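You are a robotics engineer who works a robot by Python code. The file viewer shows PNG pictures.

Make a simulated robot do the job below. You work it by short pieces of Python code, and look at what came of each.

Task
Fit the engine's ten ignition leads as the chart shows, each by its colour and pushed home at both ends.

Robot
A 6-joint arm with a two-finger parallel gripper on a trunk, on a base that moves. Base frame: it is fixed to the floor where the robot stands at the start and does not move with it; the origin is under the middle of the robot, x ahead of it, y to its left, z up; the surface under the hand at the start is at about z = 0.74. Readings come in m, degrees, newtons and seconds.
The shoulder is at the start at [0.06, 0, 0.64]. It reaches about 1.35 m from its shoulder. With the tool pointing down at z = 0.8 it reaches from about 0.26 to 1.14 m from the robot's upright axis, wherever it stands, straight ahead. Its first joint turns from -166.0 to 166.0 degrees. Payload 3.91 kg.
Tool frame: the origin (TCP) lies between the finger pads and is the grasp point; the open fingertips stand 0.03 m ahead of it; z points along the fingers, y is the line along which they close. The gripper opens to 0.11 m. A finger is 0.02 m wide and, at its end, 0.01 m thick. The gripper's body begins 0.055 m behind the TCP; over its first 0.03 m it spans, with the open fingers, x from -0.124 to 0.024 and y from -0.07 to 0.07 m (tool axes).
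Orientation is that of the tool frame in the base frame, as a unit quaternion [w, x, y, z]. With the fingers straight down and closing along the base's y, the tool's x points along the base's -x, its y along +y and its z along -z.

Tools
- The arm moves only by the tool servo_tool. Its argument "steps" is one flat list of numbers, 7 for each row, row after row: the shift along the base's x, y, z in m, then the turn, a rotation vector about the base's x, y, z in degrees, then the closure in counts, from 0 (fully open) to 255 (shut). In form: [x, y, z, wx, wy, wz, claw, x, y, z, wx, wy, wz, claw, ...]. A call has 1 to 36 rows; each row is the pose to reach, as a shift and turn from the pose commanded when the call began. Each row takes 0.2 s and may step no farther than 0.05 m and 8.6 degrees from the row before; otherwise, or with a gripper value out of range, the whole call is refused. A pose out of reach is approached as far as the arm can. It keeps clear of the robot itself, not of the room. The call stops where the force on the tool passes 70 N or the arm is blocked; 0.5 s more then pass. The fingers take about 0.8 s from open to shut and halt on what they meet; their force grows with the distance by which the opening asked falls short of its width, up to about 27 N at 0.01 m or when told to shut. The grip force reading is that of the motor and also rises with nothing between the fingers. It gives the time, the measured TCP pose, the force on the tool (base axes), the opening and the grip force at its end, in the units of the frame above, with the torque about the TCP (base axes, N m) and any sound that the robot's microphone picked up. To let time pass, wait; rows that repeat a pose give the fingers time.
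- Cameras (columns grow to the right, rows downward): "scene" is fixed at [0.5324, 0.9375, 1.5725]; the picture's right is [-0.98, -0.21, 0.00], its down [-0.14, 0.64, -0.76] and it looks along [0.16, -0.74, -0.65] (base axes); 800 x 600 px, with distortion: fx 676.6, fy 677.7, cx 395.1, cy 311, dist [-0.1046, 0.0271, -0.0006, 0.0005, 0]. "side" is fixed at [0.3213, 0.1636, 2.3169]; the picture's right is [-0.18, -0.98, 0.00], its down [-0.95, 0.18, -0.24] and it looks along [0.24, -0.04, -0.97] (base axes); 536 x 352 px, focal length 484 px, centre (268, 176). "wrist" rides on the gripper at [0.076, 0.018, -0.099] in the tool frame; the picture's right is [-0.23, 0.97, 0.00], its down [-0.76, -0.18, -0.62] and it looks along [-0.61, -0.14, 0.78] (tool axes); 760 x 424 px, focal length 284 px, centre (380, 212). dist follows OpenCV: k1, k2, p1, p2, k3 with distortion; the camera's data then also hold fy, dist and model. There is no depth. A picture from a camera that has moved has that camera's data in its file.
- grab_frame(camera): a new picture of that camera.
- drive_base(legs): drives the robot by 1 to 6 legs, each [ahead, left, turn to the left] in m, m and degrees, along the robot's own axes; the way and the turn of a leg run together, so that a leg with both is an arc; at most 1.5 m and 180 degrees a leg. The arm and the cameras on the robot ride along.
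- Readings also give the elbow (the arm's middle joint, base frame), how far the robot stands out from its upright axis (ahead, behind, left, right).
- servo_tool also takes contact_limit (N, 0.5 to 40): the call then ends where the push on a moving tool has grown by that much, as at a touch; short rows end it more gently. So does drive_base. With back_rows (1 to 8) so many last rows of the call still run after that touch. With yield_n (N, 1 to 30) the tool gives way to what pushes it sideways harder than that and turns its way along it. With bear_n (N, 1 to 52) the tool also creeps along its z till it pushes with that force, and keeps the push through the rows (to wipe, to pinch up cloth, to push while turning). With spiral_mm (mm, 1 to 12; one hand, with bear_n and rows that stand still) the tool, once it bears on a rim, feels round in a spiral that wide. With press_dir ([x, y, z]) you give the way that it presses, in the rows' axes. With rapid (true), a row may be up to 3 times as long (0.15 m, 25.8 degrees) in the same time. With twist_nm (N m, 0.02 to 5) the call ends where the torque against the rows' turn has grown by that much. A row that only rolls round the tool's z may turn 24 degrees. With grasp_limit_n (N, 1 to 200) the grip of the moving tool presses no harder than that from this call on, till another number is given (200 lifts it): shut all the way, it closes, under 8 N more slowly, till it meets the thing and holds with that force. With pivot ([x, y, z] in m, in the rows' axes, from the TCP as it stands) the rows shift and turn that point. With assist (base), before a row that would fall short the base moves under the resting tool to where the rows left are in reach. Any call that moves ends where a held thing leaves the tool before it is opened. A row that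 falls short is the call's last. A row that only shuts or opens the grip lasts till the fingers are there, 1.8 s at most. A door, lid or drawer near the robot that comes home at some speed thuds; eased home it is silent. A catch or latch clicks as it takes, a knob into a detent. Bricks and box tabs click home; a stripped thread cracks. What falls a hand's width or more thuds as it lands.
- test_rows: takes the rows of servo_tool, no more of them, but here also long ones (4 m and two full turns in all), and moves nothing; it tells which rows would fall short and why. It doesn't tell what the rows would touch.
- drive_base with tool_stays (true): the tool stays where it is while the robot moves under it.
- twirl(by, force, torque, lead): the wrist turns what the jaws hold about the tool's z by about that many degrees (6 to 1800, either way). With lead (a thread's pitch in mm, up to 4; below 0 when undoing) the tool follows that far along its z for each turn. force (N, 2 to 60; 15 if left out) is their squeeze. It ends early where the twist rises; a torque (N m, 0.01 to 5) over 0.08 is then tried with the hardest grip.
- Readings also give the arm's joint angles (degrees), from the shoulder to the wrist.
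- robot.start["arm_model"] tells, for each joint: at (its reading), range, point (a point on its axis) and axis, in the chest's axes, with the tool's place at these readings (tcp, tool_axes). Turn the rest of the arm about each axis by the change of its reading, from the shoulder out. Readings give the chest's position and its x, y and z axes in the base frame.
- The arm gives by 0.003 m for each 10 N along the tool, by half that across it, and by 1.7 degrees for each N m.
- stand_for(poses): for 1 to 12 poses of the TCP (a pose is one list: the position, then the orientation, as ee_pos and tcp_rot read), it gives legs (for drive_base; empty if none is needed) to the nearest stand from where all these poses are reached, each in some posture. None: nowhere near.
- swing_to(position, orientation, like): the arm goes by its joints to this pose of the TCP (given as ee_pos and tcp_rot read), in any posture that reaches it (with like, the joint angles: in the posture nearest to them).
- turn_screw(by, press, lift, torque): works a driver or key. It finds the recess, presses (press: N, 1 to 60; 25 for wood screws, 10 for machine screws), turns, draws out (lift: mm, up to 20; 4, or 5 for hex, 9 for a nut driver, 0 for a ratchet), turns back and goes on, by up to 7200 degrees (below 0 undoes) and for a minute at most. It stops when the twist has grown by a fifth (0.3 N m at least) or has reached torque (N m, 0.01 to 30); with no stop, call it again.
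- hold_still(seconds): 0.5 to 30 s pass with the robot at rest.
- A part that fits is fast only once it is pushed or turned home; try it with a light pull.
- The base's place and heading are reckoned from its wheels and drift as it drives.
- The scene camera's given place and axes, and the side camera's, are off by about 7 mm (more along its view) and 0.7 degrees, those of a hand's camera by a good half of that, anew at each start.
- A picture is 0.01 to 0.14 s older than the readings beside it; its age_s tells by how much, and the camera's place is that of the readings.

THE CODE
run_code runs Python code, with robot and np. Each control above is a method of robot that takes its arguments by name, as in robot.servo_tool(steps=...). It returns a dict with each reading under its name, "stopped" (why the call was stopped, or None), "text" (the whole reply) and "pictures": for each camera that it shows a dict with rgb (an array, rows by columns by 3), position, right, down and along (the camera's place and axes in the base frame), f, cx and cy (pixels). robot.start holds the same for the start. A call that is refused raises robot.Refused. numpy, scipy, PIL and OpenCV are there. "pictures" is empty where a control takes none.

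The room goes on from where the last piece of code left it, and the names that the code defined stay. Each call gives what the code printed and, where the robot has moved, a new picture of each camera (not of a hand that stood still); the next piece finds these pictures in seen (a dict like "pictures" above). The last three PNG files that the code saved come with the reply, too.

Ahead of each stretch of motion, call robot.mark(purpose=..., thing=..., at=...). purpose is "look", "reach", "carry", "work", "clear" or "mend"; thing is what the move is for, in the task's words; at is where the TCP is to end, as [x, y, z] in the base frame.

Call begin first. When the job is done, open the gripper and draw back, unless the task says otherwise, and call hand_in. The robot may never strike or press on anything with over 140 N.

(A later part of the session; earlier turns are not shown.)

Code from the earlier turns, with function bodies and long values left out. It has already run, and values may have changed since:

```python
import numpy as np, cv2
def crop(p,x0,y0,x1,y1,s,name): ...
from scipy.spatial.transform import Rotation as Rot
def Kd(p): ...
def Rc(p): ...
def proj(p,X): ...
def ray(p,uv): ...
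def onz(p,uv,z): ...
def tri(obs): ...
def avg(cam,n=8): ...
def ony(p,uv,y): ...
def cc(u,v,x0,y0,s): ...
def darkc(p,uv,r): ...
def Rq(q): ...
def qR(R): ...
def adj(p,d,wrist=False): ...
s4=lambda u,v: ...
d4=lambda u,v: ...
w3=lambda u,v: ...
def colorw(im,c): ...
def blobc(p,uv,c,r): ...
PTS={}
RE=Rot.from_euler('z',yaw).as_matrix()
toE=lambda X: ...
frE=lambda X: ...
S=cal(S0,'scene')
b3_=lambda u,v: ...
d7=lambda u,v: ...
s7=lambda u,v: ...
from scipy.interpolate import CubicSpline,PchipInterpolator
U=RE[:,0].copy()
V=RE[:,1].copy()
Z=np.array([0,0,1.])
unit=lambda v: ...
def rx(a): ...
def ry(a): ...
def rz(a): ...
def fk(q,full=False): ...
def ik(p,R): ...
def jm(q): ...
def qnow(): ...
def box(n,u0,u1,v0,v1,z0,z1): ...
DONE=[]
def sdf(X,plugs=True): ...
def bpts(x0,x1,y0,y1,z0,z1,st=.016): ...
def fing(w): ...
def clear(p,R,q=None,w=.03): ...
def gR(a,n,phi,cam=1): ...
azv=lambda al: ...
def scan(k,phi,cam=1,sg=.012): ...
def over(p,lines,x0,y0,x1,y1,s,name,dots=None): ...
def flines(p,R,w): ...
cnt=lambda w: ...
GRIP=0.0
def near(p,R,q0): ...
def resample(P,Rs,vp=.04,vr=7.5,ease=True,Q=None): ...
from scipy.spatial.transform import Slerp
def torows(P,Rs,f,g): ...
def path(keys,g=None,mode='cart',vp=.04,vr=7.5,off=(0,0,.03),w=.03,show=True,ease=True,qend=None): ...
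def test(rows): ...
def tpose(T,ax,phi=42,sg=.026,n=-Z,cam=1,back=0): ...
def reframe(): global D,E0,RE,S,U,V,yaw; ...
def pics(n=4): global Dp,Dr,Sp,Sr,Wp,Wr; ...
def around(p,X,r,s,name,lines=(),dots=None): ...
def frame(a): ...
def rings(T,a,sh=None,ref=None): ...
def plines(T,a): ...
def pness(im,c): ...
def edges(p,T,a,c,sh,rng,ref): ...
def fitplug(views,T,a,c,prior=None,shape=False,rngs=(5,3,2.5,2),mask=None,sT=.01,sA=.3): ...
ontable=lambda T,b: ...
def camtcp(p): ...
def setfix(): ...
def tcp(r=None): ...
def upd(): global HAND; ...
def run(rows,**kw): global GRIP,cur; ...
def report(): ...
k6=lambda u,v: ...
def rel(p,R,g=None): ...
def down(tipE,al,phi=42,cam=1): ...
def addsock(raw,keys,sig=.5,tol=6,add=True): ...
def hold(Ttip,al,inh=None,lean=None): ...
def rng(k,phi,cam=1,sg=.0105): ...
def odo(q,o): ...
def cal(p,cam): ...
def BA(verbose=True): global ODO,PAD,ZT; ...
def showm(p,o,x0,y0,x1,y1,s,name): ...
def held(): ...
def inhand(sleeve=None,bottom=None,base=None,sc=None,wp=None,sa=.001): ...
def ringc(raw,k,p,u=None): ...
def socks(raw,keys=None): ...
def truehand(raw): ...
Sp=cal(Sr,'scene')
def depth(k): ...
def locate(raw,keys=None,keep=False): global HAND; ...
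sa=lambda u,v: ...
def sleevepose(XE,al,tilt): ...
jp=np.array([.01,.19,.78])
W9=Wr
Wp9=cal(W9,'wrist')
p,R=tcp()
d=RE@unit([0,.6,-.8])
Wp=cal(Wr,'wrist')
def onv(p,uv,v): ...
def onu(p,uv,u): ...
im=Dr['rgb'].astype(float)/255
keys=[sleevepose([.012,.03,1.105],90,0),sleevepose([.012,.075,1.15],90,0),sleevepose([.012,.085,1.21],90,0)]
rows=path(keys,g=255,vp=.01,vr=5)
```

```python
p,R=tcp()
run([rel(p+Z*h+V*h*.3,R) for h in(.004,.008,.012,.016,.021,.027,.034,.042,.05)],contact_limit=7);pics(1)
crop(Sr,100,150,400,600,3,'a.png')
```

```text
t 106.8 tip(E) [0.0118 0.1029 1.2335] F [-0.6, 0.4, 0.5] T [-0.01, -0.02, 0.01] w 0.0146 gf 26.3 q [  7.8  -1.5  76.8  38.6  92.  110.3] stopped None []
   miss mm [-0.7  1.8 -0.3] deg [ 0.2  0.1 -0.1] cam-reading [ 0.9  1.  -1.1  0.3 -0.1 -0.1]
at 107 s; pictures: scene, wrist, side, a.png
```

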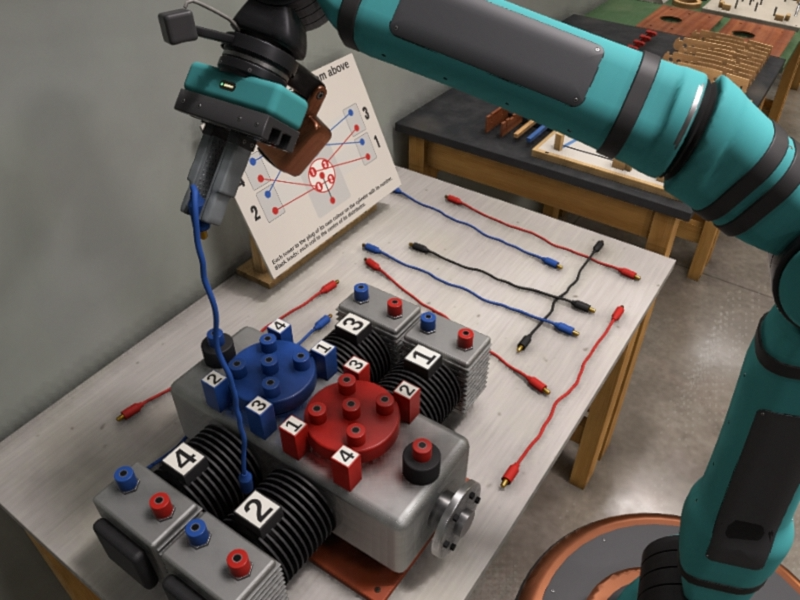

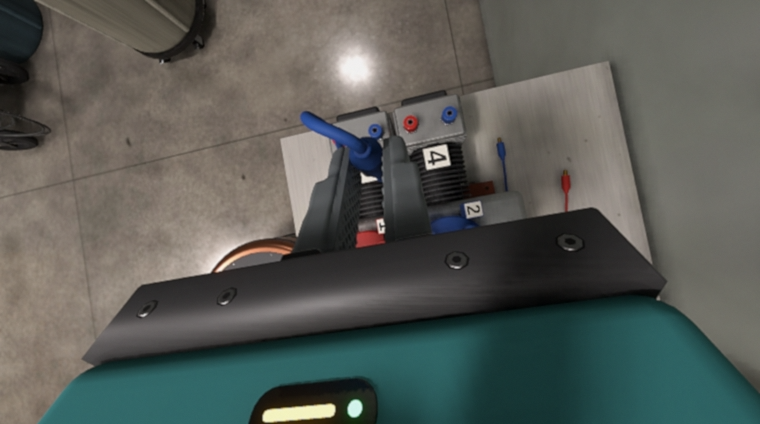

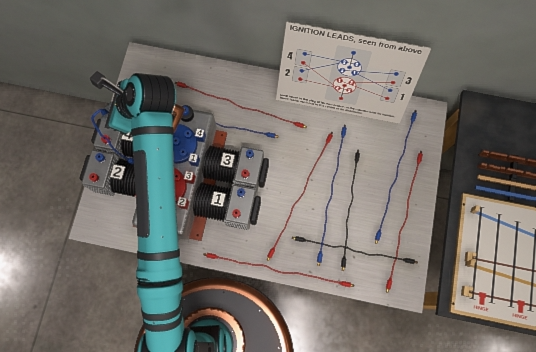

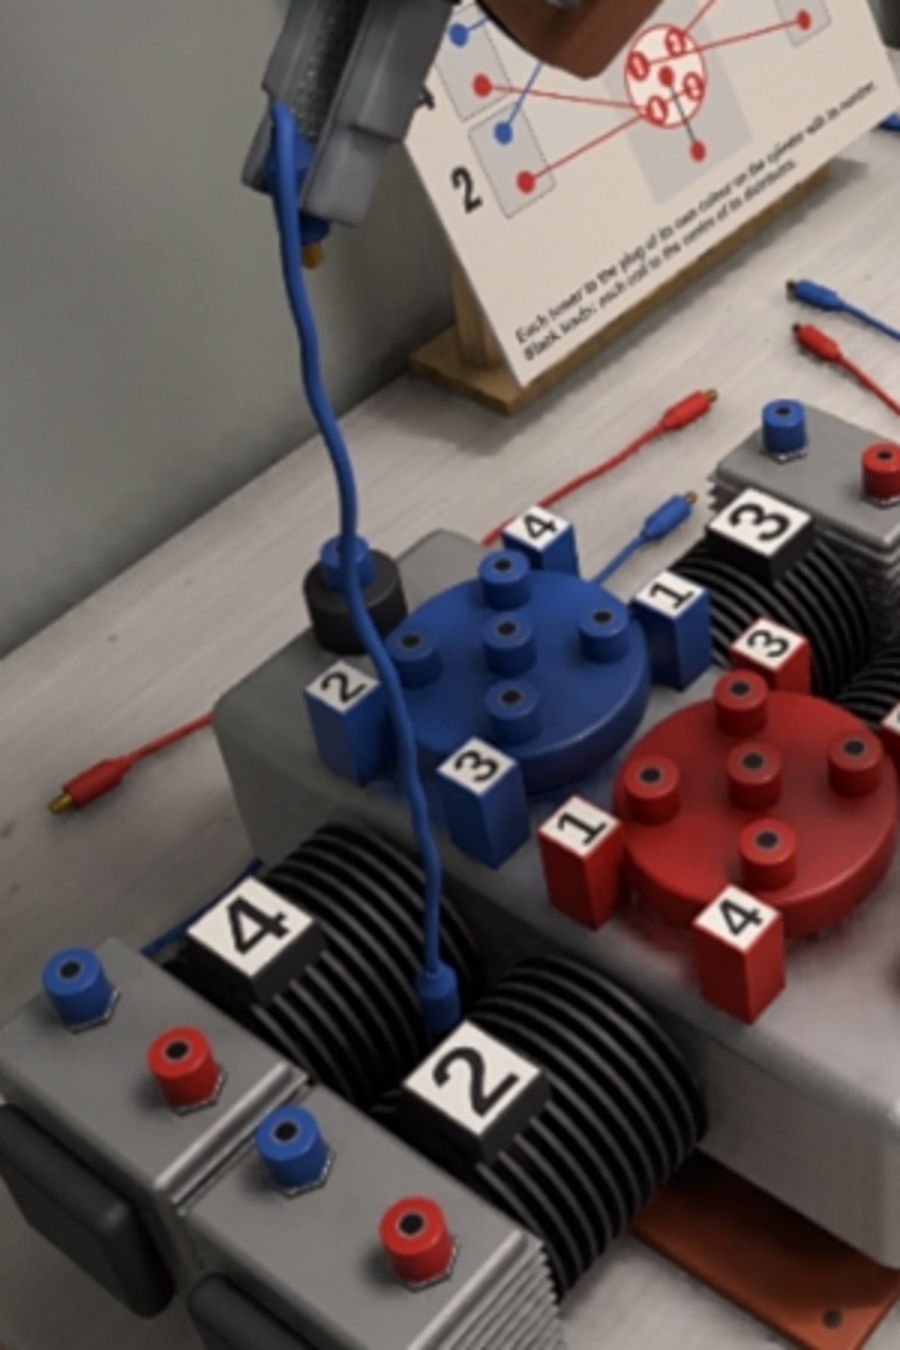

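```python
def path(keys,g=None,mode='cart',vp=.04,vr=7.5,off=(0,0,.03),w=.03,show=True,ease=True,qend=None,shape=0):
    g=GRIP if g is None else g;off=np.array(off);K=[tcp()]+list(keys)
    G=np.array([p+R@off for p,R in K]);RK=Rot.from_matrix([R for p,R in K])
    d=np.maximum(np.linalg.norm(np.diff(G,axis=0),axis=1)/vp,np.degrees((RK[1:]*RK[:-1].inv()).magnitude())/vr)+1e-6
    q0=near(*K[0],qnow())
    if mode=='joint':
        QK=[q0]
        for i,(p,R) in enumerate(K[1:]):
            c=[q for q in ik(p,R) if jm(q)>0]
            ref=QK[-1] if qend is None or qend[i] is None else np.array(qend[i])
            QK.append(min(c,key=lambda q:np.abs(q-ref).sum()))
        QK=np.array(QK);d=np.maximum(d,np.abs(np.diff(QK,axis=0)).max(1)/9)
    t=np.r_[0,np.cumsum(d)];tt=np.linspace(0,t[-1],161)
    Gs=PchipInterpolator(t,G)(tt)
    Rs=Rot.from_matrix([fk(q)[1] for q in PchipInterpolator(t,QK)(tt)]) if mode=='joint' else Slerp(t,RK)(np.minimum(tt,t[-1]))
    P=Gs-Rs.apply(off);Q=[];q=q0
    for p,R in zip(P,Rs.as_matrix()):
        q=near(p,R,q)
        if q is None: raise ValueError('out of reach %s'%toE(p))
        Q.append(q)
    Q=np.array(Q);f=resample(P,Rs,vp,vr,ease and not shape,Q);N=np.arange(161);f=np.minimum(f,160)
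    Gf=np.array([np.interp(f,N,Gs[:,j]) for j in range(3)]).T;Rf=Slerp(N,Rs)(f)
    if shape:  # moving mean over one swing of the hanging tail
        Gp=np.vstack([[Gs[0]]*(shape-1),Gf,[Gs[-1]]*(shape-1)]);Rp=Rot.concatenate([Rs[0]]*(shape-1)+[Rf[i] for i in range(len(f))]+[Rs[160]]*(shape-1));n=len(f)+shape-1
        Gf=np.array([Gp[i:i+shape].mean(0) for i in range(n)]);Rf=Rot.concatenate([Rp[i:i+shape].mean() for i in range(n)])
    Pf=Gf-Rf.apply(off);n=len(Pf);Rm=Rf.as_matrix()
    rows=np.array([rel(Pf[i],Rm[i],g((i+1)/n) if callable(g) else g) for i in range(n)])
    if show:
        q=q0;Q=[]
        for p,R in zip(Pf,Rm):
            q=near(p,R,q);Q.append(q)
        Q=np.array(Q);cl=[clear(Pf[i],Rm[i],Q[i],w) for i in range(n)]
        i=int(np.argmin([c[0] for c in cl]));j=int(np.argmin([c[2] for c in cl]))
        print('rows',n,'joint margin %.0f'%min(jm(q) for q in Q),'min|J6| %.0f'%np.abs(Q[:,4]).min(),'end',np.round(Q[-1]),'hand %.3f %s @%d'%(cl[i][0],cl[i][1],i+1),'fingers %.3f %s @%d'%(cl[j][2],cl[j][3],j+1))
    return rows
pics(3);locate(Wr)
ca=around(Wp,held()[0]-held()[1]*.02,30,12,'a.png',lines=plines(*held()))
cb=around(Sp,held()[0]-held()[1]*.02,35,12,'b.png',lines=plines(*held()))
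keys=[hold(frE([.015,.11,1.305]),92),hold(frE([.072,.30,1.30]),95),hold(frE([.072,.31,1.17]),95)]
rows=path(keys,g=255,vp=.025,shape=6);test(rows)
```

```text
{'b4': [-0.6, -1.3], 'r4': [-0.6, -1.4], 'b2': [-0.3, -1.3]}
pose fix mm [-0.2 -1.1  0. ] res px 0.24
a.png crop 343 132 12
b.png crop 164 186 12
rows 22 joint margin 15 min|J6| 84 end [ -8.  13.  65.  36.  84. 117.] hand 0.123 arm/flange @15 fingers 0.279 r4 @22
every row is in reach
at 107 s; pictures: scene, wrist, side, a.png, b.png
```

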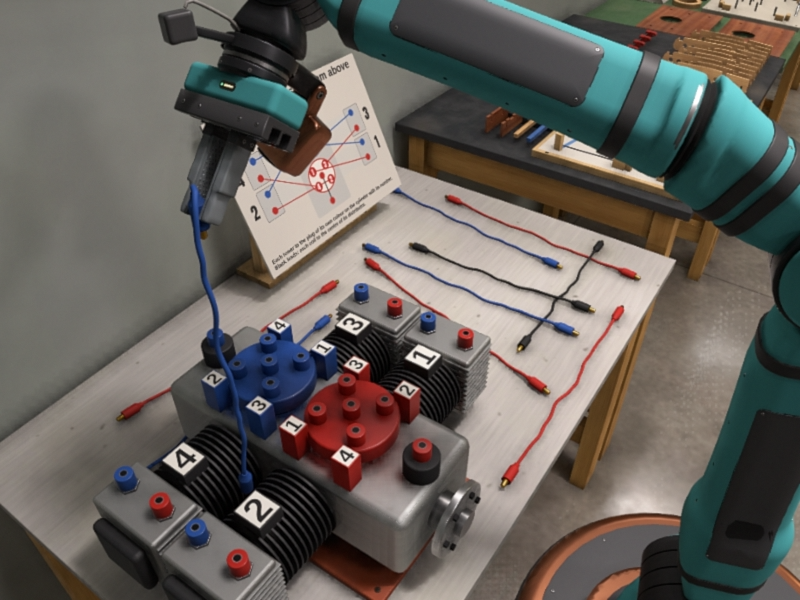

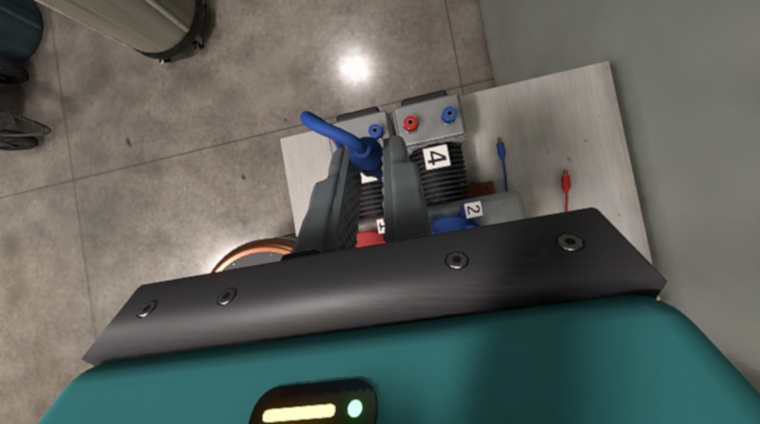

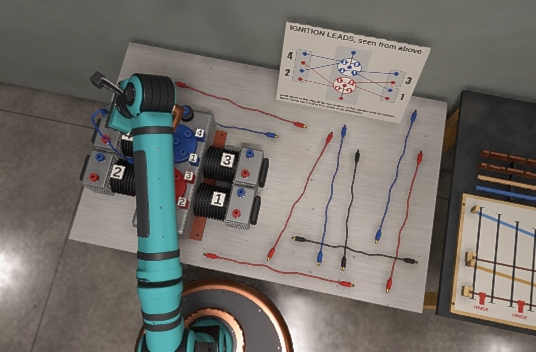

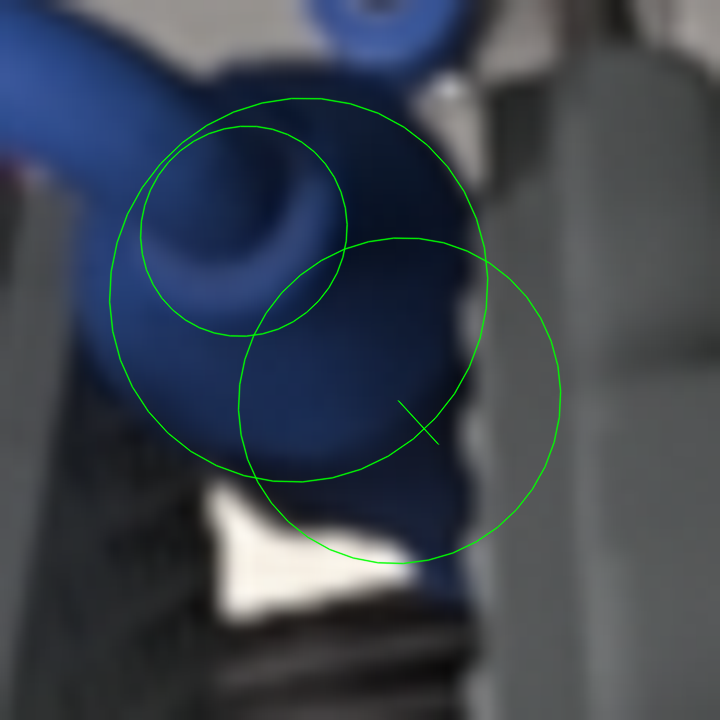

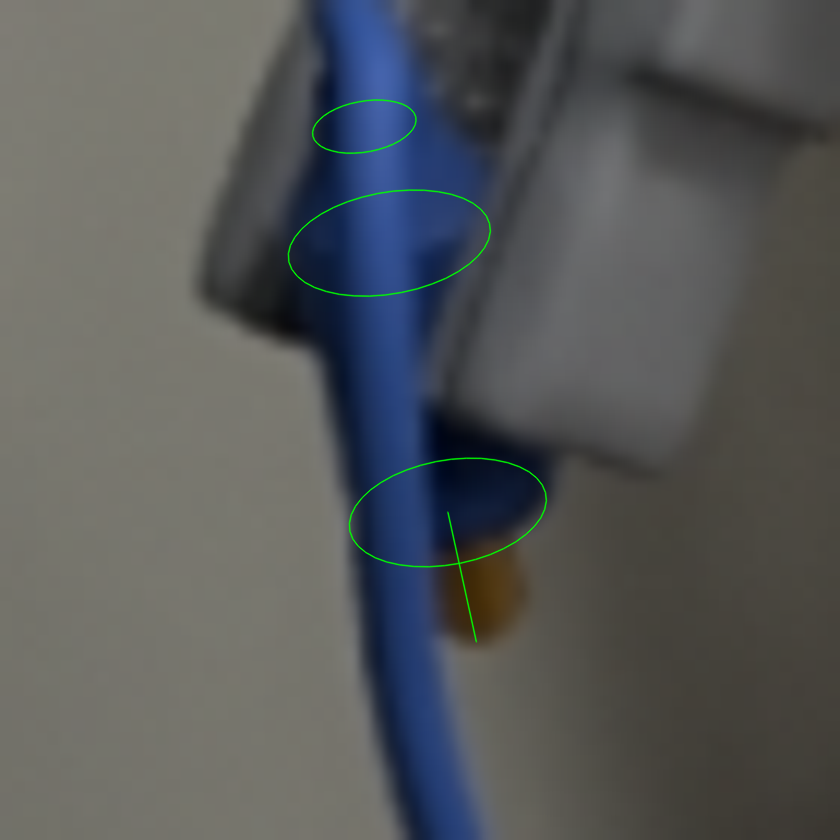

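```python
INH=inhand(ca(232,207),ca(0,538)[1])
robot.mark(purpose='carry',thing='blue ignition lead to blue tower 2, tail over head 4',at=[float(x) for x in hold(PTS['B2']-Z*.012,95)[0]])
keys=[hold(frE([.015,.11,1.305]),92),hold(frE([.072,.29,1.30]),95),hold(frE([.076,.30,1.19]),95),hold(frE([.078,.24,1.14]),95)]
rows=path(keys,g=255,vp=.025,shape=6);run(rows);pics(1)
crop(Sr,0,300,330,600,4,'a.png');crop(Dr,40,70,160,200,8,'b.png')
```

```text
inhand d [-0. -0.] tilt 0.3 scene off [0. 0. 0.] res [ 0. -0.  0.] [-0.0138  0.      0.0465] [-0.6428  0.      0.7661]
rows 25 joint margin 15 min|J6| 84 end [ -2.   9.  73.  38.  84. 110.] hand 0.124 arm/flange @15 fingers 0.241 b4 @25
t 112.3 tip(E) [0.078  0.2403 1.1625] F [-0.7, 0.3, -0.1] T [-0.01, -0.03, -0.02] w 0.0146 gf 27.3 q [ -2.1   8.5  72.9  37.5  83.9 110.8] stopped None []
   miss mm [-0.   0.3  1. ] deg [ 0.1  0.  -0.4] cam-reading [ 1.6 -1.6 -0.6  0.  -0.1 -0.1]
at 112 s; pictures: scene, wrist, side, a.png, b.png
```

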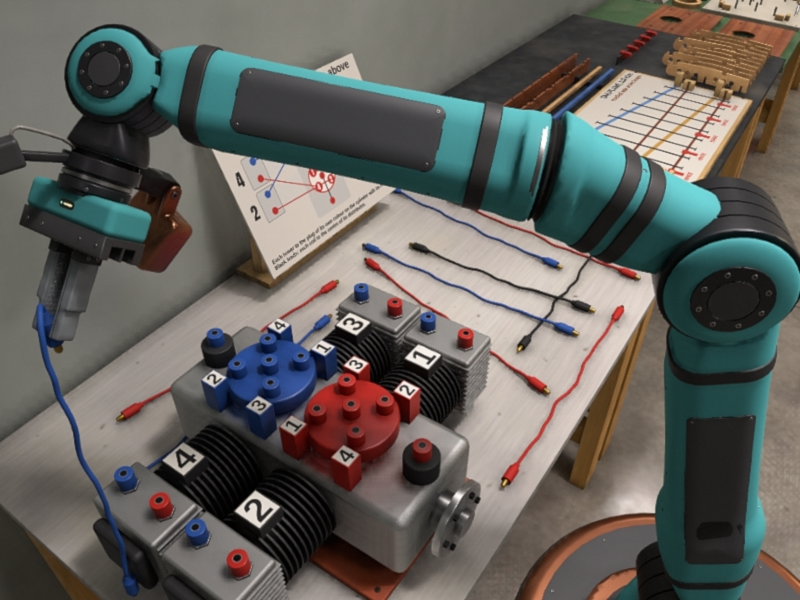

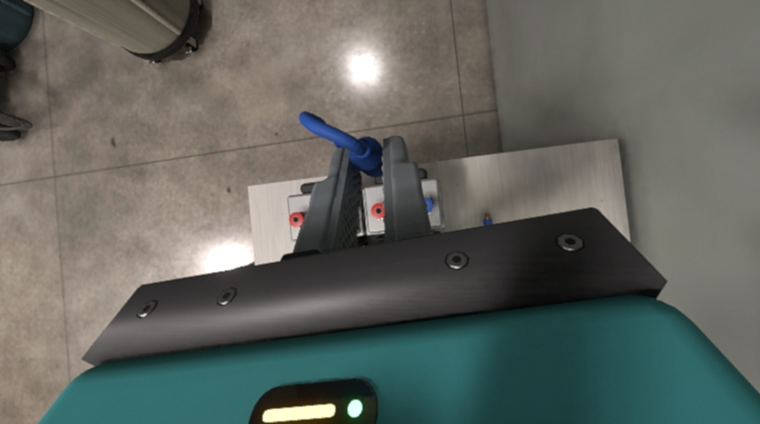

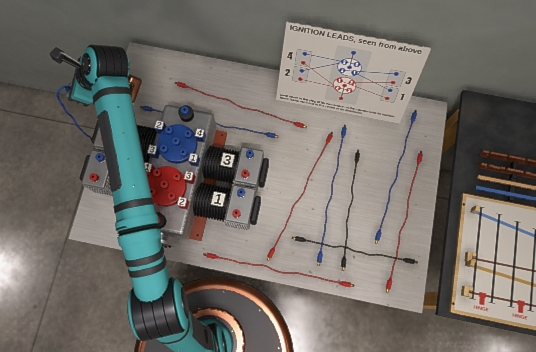

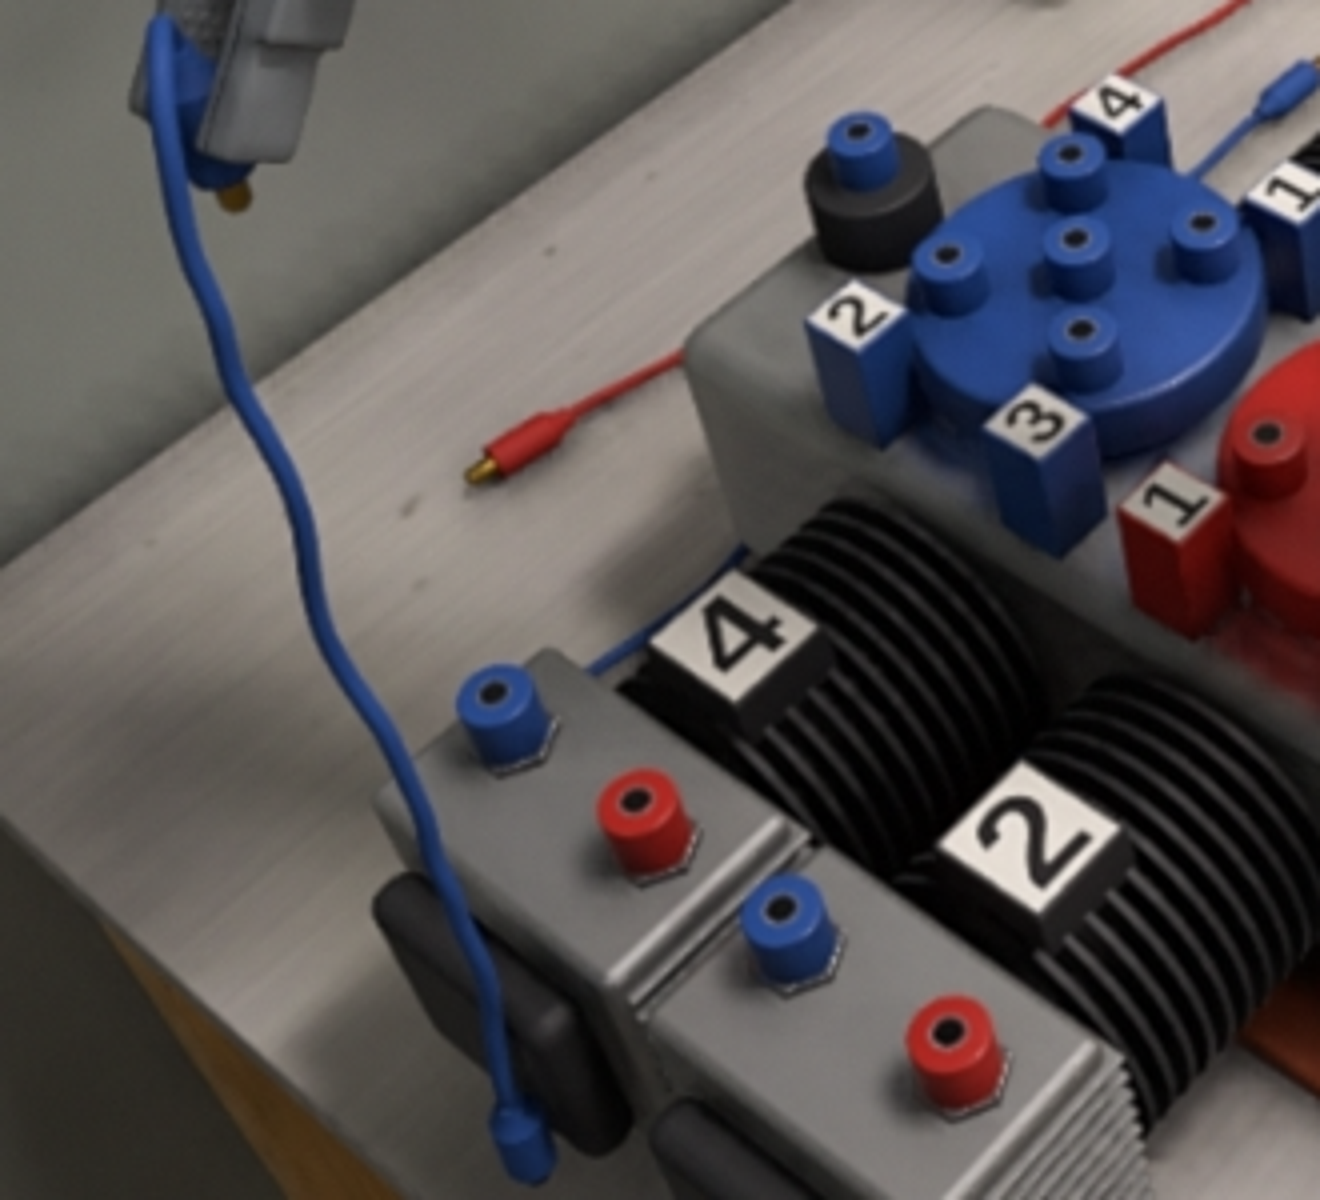

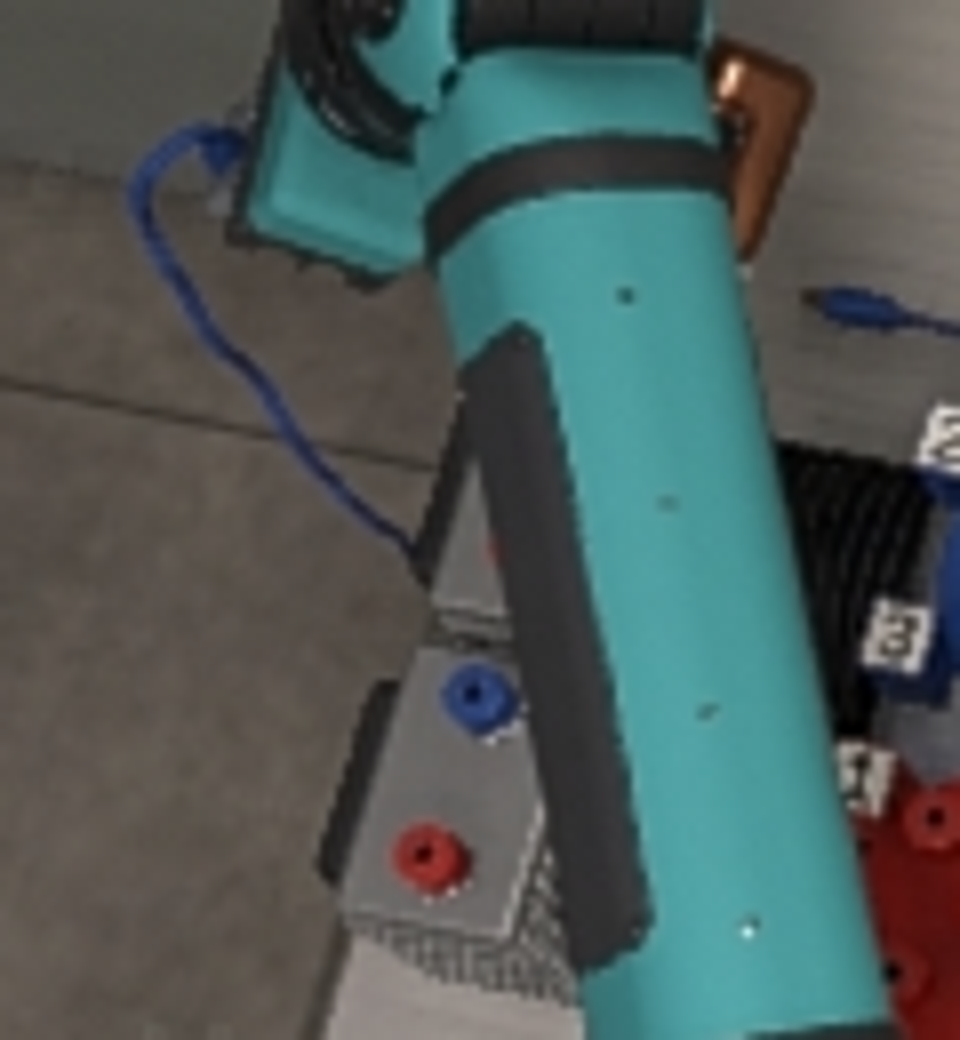

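```python
print(toE(onz(Sp,(130.5,585),.80)),toE(onz(Sp,(130.5,585),.82)))
keys=[hold(frE([.108,.21,1.125]),86),hold(frE([.108,.11,1.05]),86),hold(PTS['B2']+Z*.016,88)]
rows=path(keys,g=255,vp=.02,shape=4);run(rows);pics(3);locate(Wr);depth('B2')
crop(Sr,30,300,330,600,4,'a.png')
cb=around(Sp,held()[0],40,10,'b.png',lines=plines(*held()))
```

```text
[0.0562 0.2884 0.8   ] [0.0435 0.292  0.82  ]
rows 18 joint margin 32 min|J6| 76 end [16.  3. 99. 41. 76. 89.] hand 0.052 copper/post @18 fingers 0.032 B2 @18
t 116.2 tip(E) [0.0968 0.0301 0.9812] F [0.2, -0.3, -0.9] T [0.04, -0.01, 0.02] w 0.0146 gf 27.0 q [16.1  2.2 99.5 41.1 75.5 88.3] stopped None []
   miss mm [-0.6  0.7 -0.5] deg [-0.  -0.3  0.2] cam-reading [ 0.3  0.2 -0.3 -0.1  0.  -0. ]
{'B3': [0.3, -0.0], 'Bcoil': [-0.4, 0.2], 'R1': [0.8, -0.3], 'RC': [0.9, -0.5], 'R4': [1.2, -0.5], 'Rcoil': [1.6, -0.8]}
pose fix mm [ 0.2 -0.1  0.6] res px 0.09
depth -16.2 mm, off [-0.3  0.6]
b.png crop 194 315 10
at 116 s; pictures: scene, wrist, side, a.png, b.png
```

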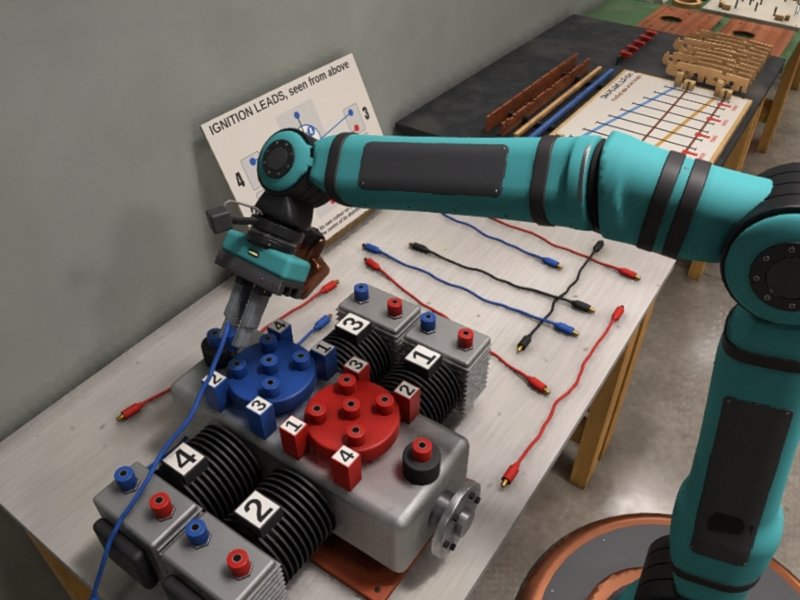

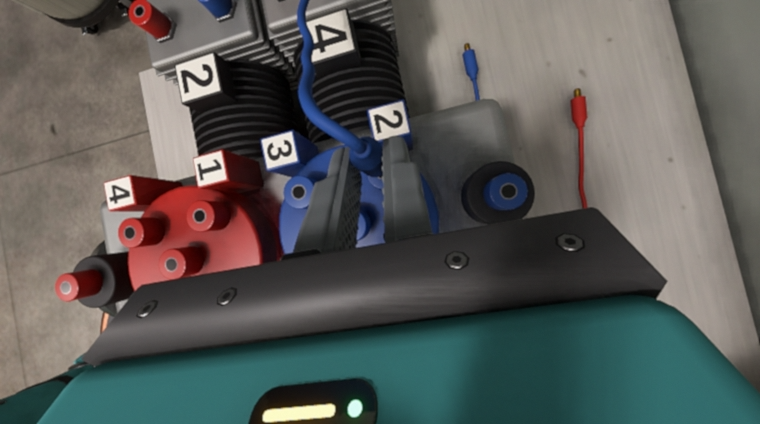

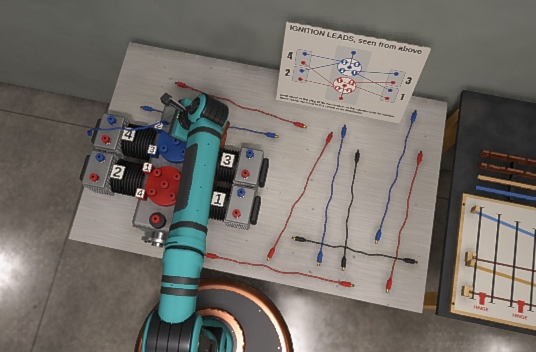

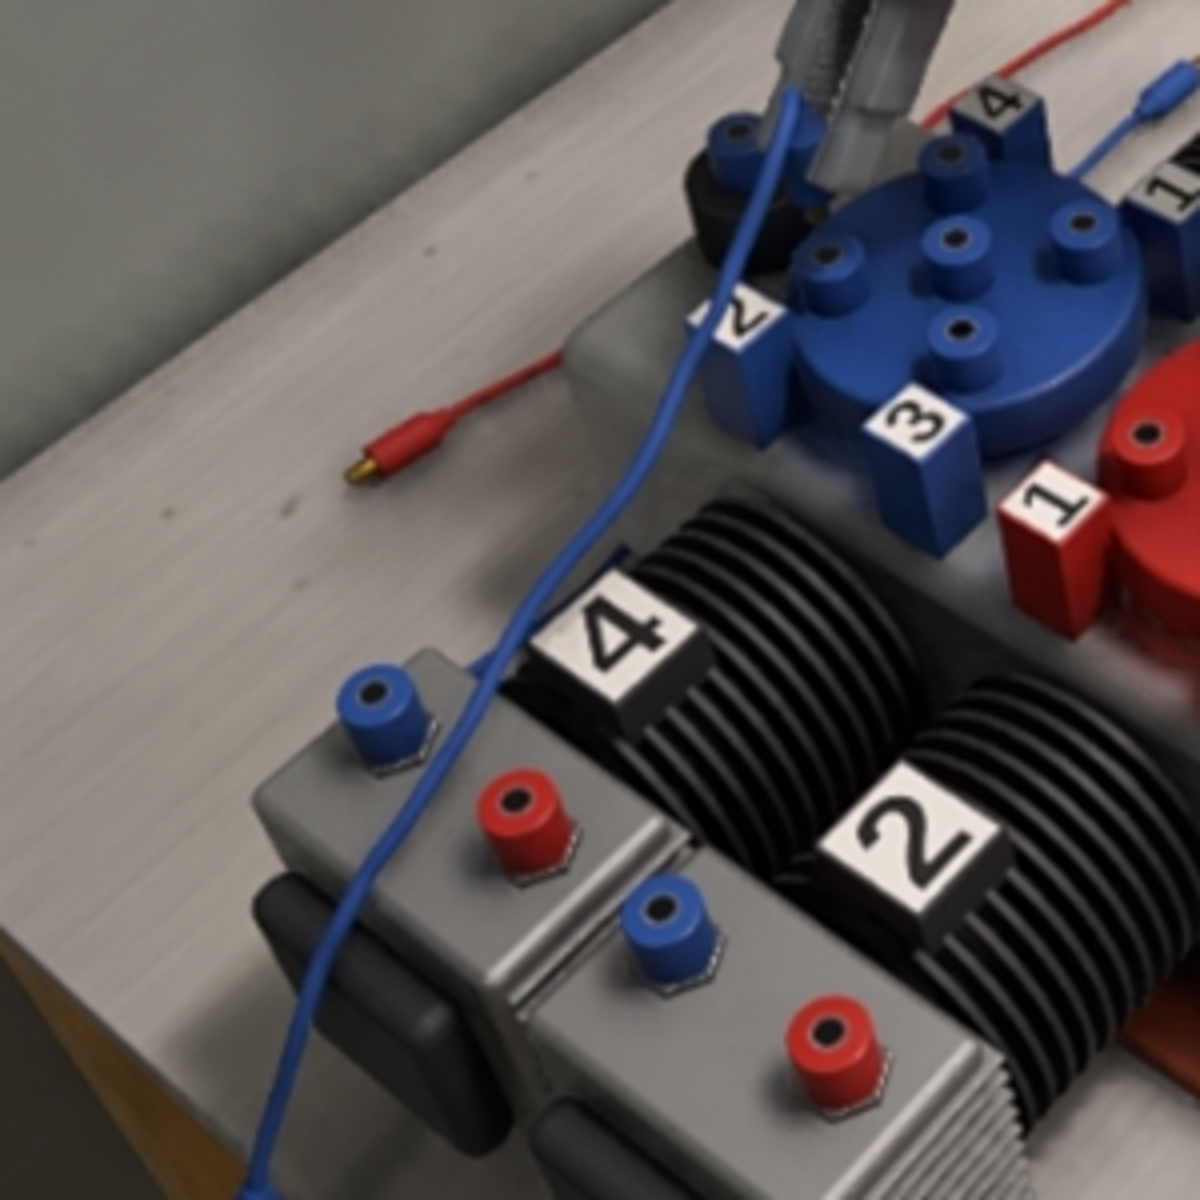

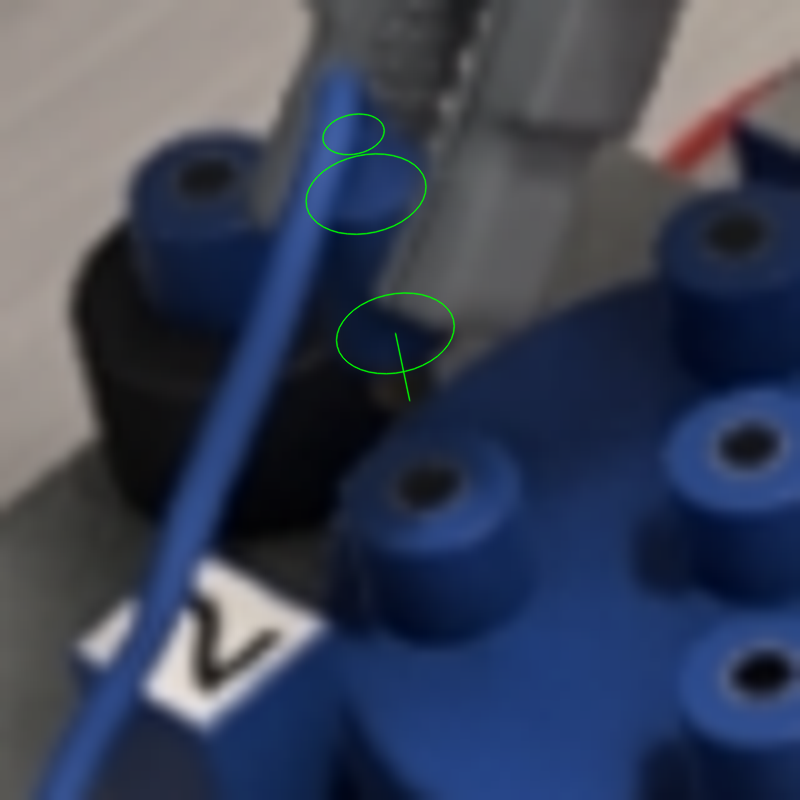

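```python
def press(k,al,name,lean=None,adjxy=(0,0),lim=20):
    pin,Rin=hold(PTS[k]+[adjxy[0],adjxy[1],0],al);h0=(held()[0]-PTS[k])[2]
    robot.mark(purpose='work',thing='press the %s home'%name,at=[float(x) for x in pin-Z*.012])
    hs=[h for h in np.arange(.04,.004,-.005) if h<h0-.003]+[.002,-.001,-.004,-.007,-.010,-.013,-.0155,-.018]
    r=run([rel(pin+Z*h,Rin) for h in hs],contact_limit=lim);ok='snap' in r['text'];depth(k)
    if ok:
        f=r['ft_force'][2];up=max(f,0)/2300+.0018
        r=run([[0,0,up*.6,0,0,0,255],[0,0,up,0,0,0,255],[0,0,up,0,0,0,255]]);depth(k)
        ok=r['ft_force'][2]<-2 and 'pop' not in r['text']
    print('HOME' if ok else 'NOT HOME');return ok
ok=press('B2',88,'blue lead in blue tower 2');pics(3)
crop(Sr,30,300,330,600,4,'a.png');crop(Dr,70,100,140,170,12,'b.png')
```

```text
t 118.7 tip(E) [0.0975 0.0303 0.9528] F [0.1, 2.7, 14.0] T [0.31, -0.15, 0.05] w 0.0146 gf 26.7 q [ 16.3   2.9 102.   42.1  73.6  86.1] stopped None ['heard: snap']
   miss mm [0.2 0.4 5. ] deg [ 0.5 -0.2  0.3] cam-reading [ 1.5  0.2 -0.8  0.1 -0.1  0.2]
depth 12.9 mm, off [0.3 0.8]
t 119.6 tip(E) [0.0976 0.0304 0.9534] F [-1.6, 2.5, -5.9] T [0.0, 0.07, 0.04] w 0.0146 gf 27.0 q [ 16.1   2.9 101.7  41.2  73.9  86.9] stopped None []
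   miss mm [ 0.4  0.3 -7. ] deg [-0.5  0.7 -0.1] cam-reading [ 1.3  0.  -0.2  0.2 -0.1 -0.1]
depth 12.2 mm, off [0.2 0.6]
HOME
at 120 s; pictures: scene, wrist, side, a.png, b.png
```

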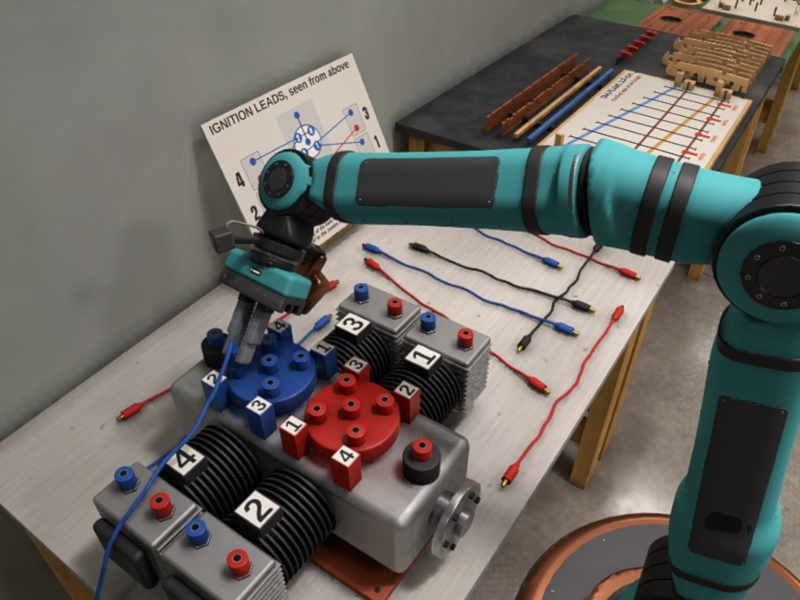

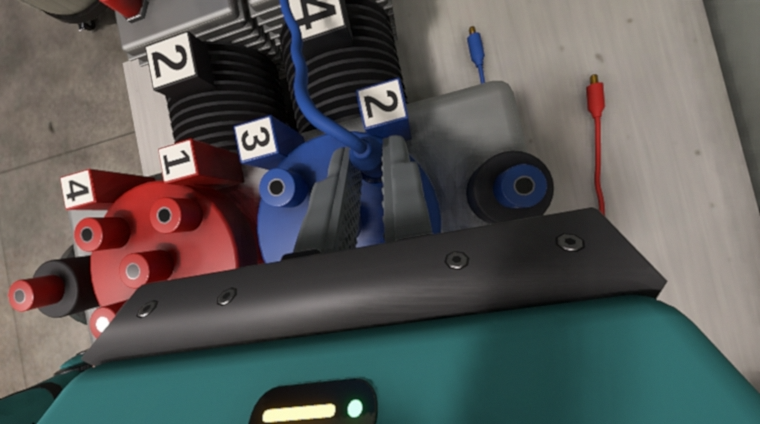

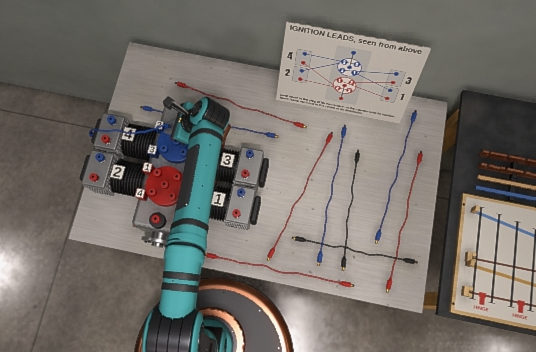

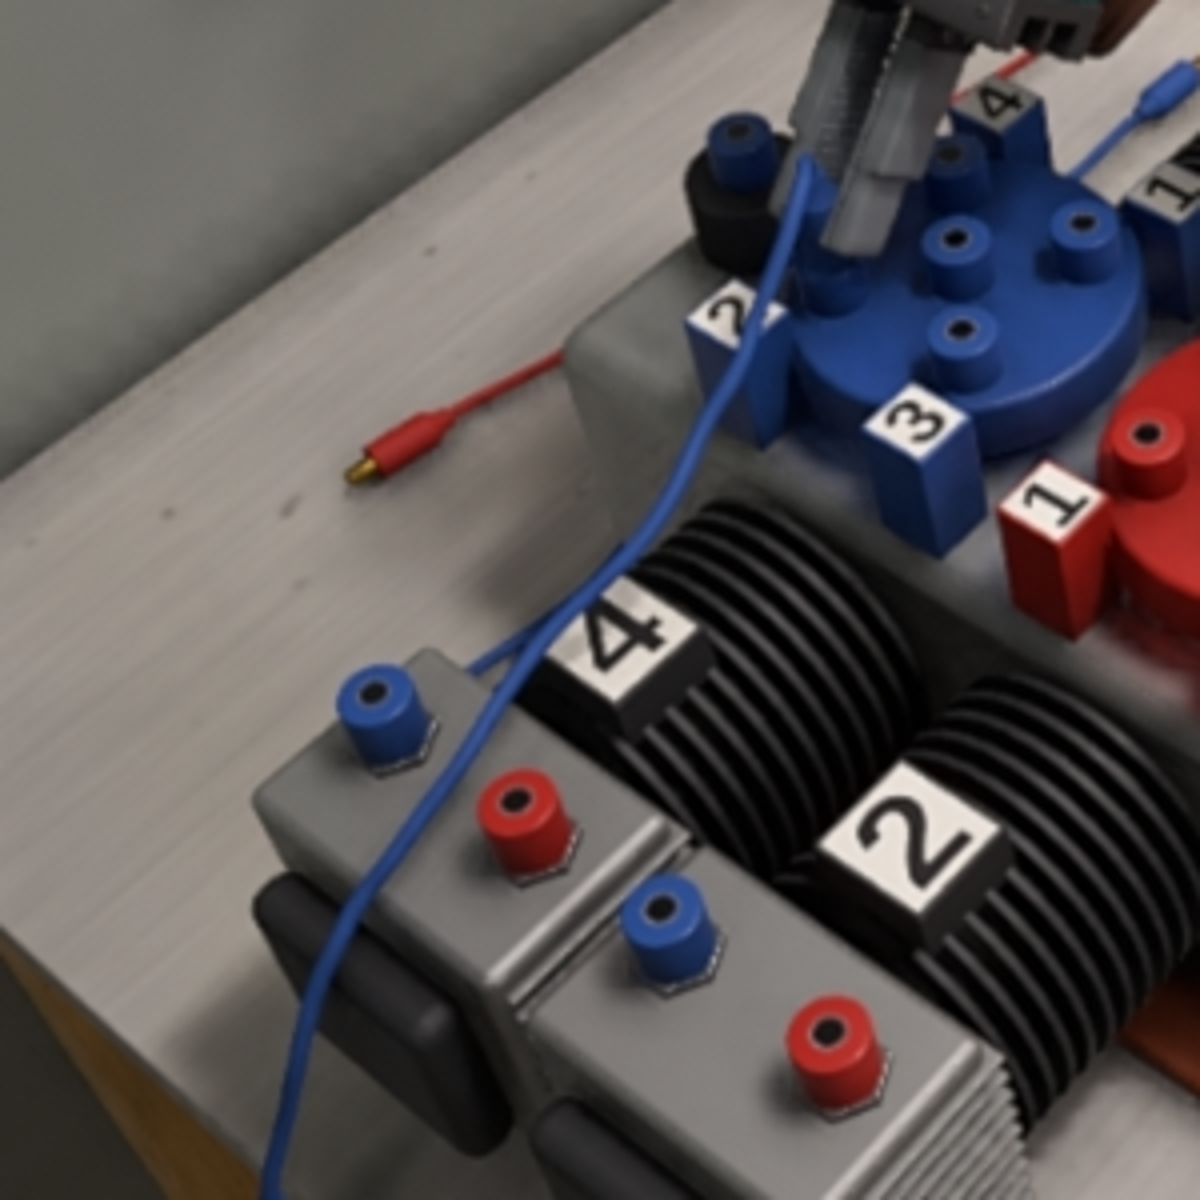

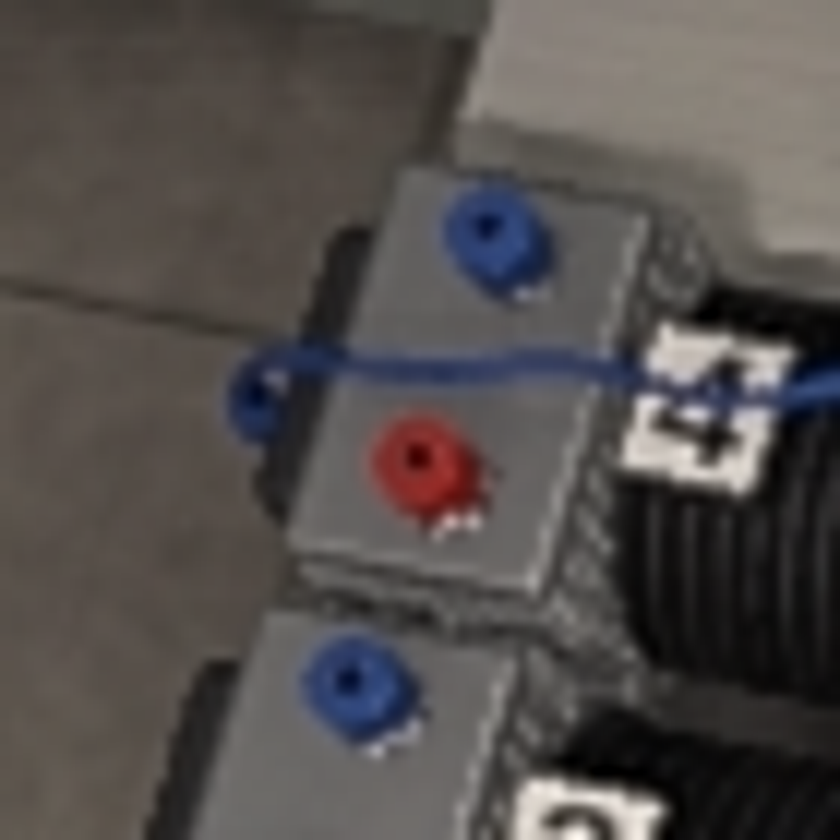

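```python
DONE.append('B2')
X,e=tri([(Sp,(97,601)),(Dp,cc(256,398,70,100,12))]);print(toE(X),e)
def release(w=.032,back=.035):
    p,R=tcp();robot.mark(purpose='clear',thing='the plug just pressed home',at=[float(x) for x in p-R[:,2]*back+Z*.01])
    run([[0,0,-.002,0,0,0,GRIP],[0,0,-.002,0,0,0,cnt(w)]]);p,R=tcp();return (p-R[:,2]*back+Z*.012,R)
def tooldir(tipE,al,tilt):
    """fingertips at tipE, camera side toward azimuth al, fingers tilted that way by tilt degrees"""
    R=gR(-Z,azv(al),tilt);return frE(tipE)-R[:,2]*.03,R
k0=release()
keys=[k0,tooldir([.09,.10,1.05],115,25),tooldir([.08,.30,1.0],170,5),tooldir([.075,.355,.90],200,0)]
rows=path(keys,g=cnt(.045),w=.045);test(rows)
robot.mark(purpose='reach',thing='free end of the blue lead of tower 2',at=[float(x) for x in X])
run(rows);pics(3);Wa=Wr;locate(Wr)
ca=around(cal(Wa,'wrist'),X,70,7,'a.png',dots=[X])
```

```text
[0.0825 0.3241 0.7846] [array([0.4, 0.1]), array([-0.1, -0.1])]
t 120.5 tip(E) [0.0983 0.0296 0.954 ] F [-0.2, 0.5, -0.5] T [-0.03, -0.01, 0.04] w 0.0323 gf 0.1 q [ 16.1   2.7 101.9  41.5  73.4  86.9] stopped None []
   miss mm [ 0.  -0.9  2.6] deg [-0.  -0.4 -0.5] cam-reading [ 1.3  0.8  0.2  0.  -0.  -0.1]
rows 19 joint margin 20 min|J6| 75 end [-20.  22.  77.   0.  81.  22.] hand 0.050 copper/post @1 fingers 0.014 plugB2 @1
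every row is in reach
t 125.5 tip(E) [0.0763 0.3562 0.8992] F [0.0, -0.6, 0.0] T [0.0, 0.02, 0.0] w 0.0455 gf 0.1 q [-20.   21.   77.8  -0.4  81.   22.4] stopped None []
   miss mm [ 1.6  0.7 -0.8] deg [-0.3 -0.1  0.1] cam-reading [ 1.6 -0.5 -0.9  0.1 -0.  -0. ]
{'b4': [5.1, 0.3]}
pose fix mm [-1.  -1.   0.7] res px 0.04
a.png crop 268 26 7
at 125 s; pictures: scene, wrist, side, a.png
```

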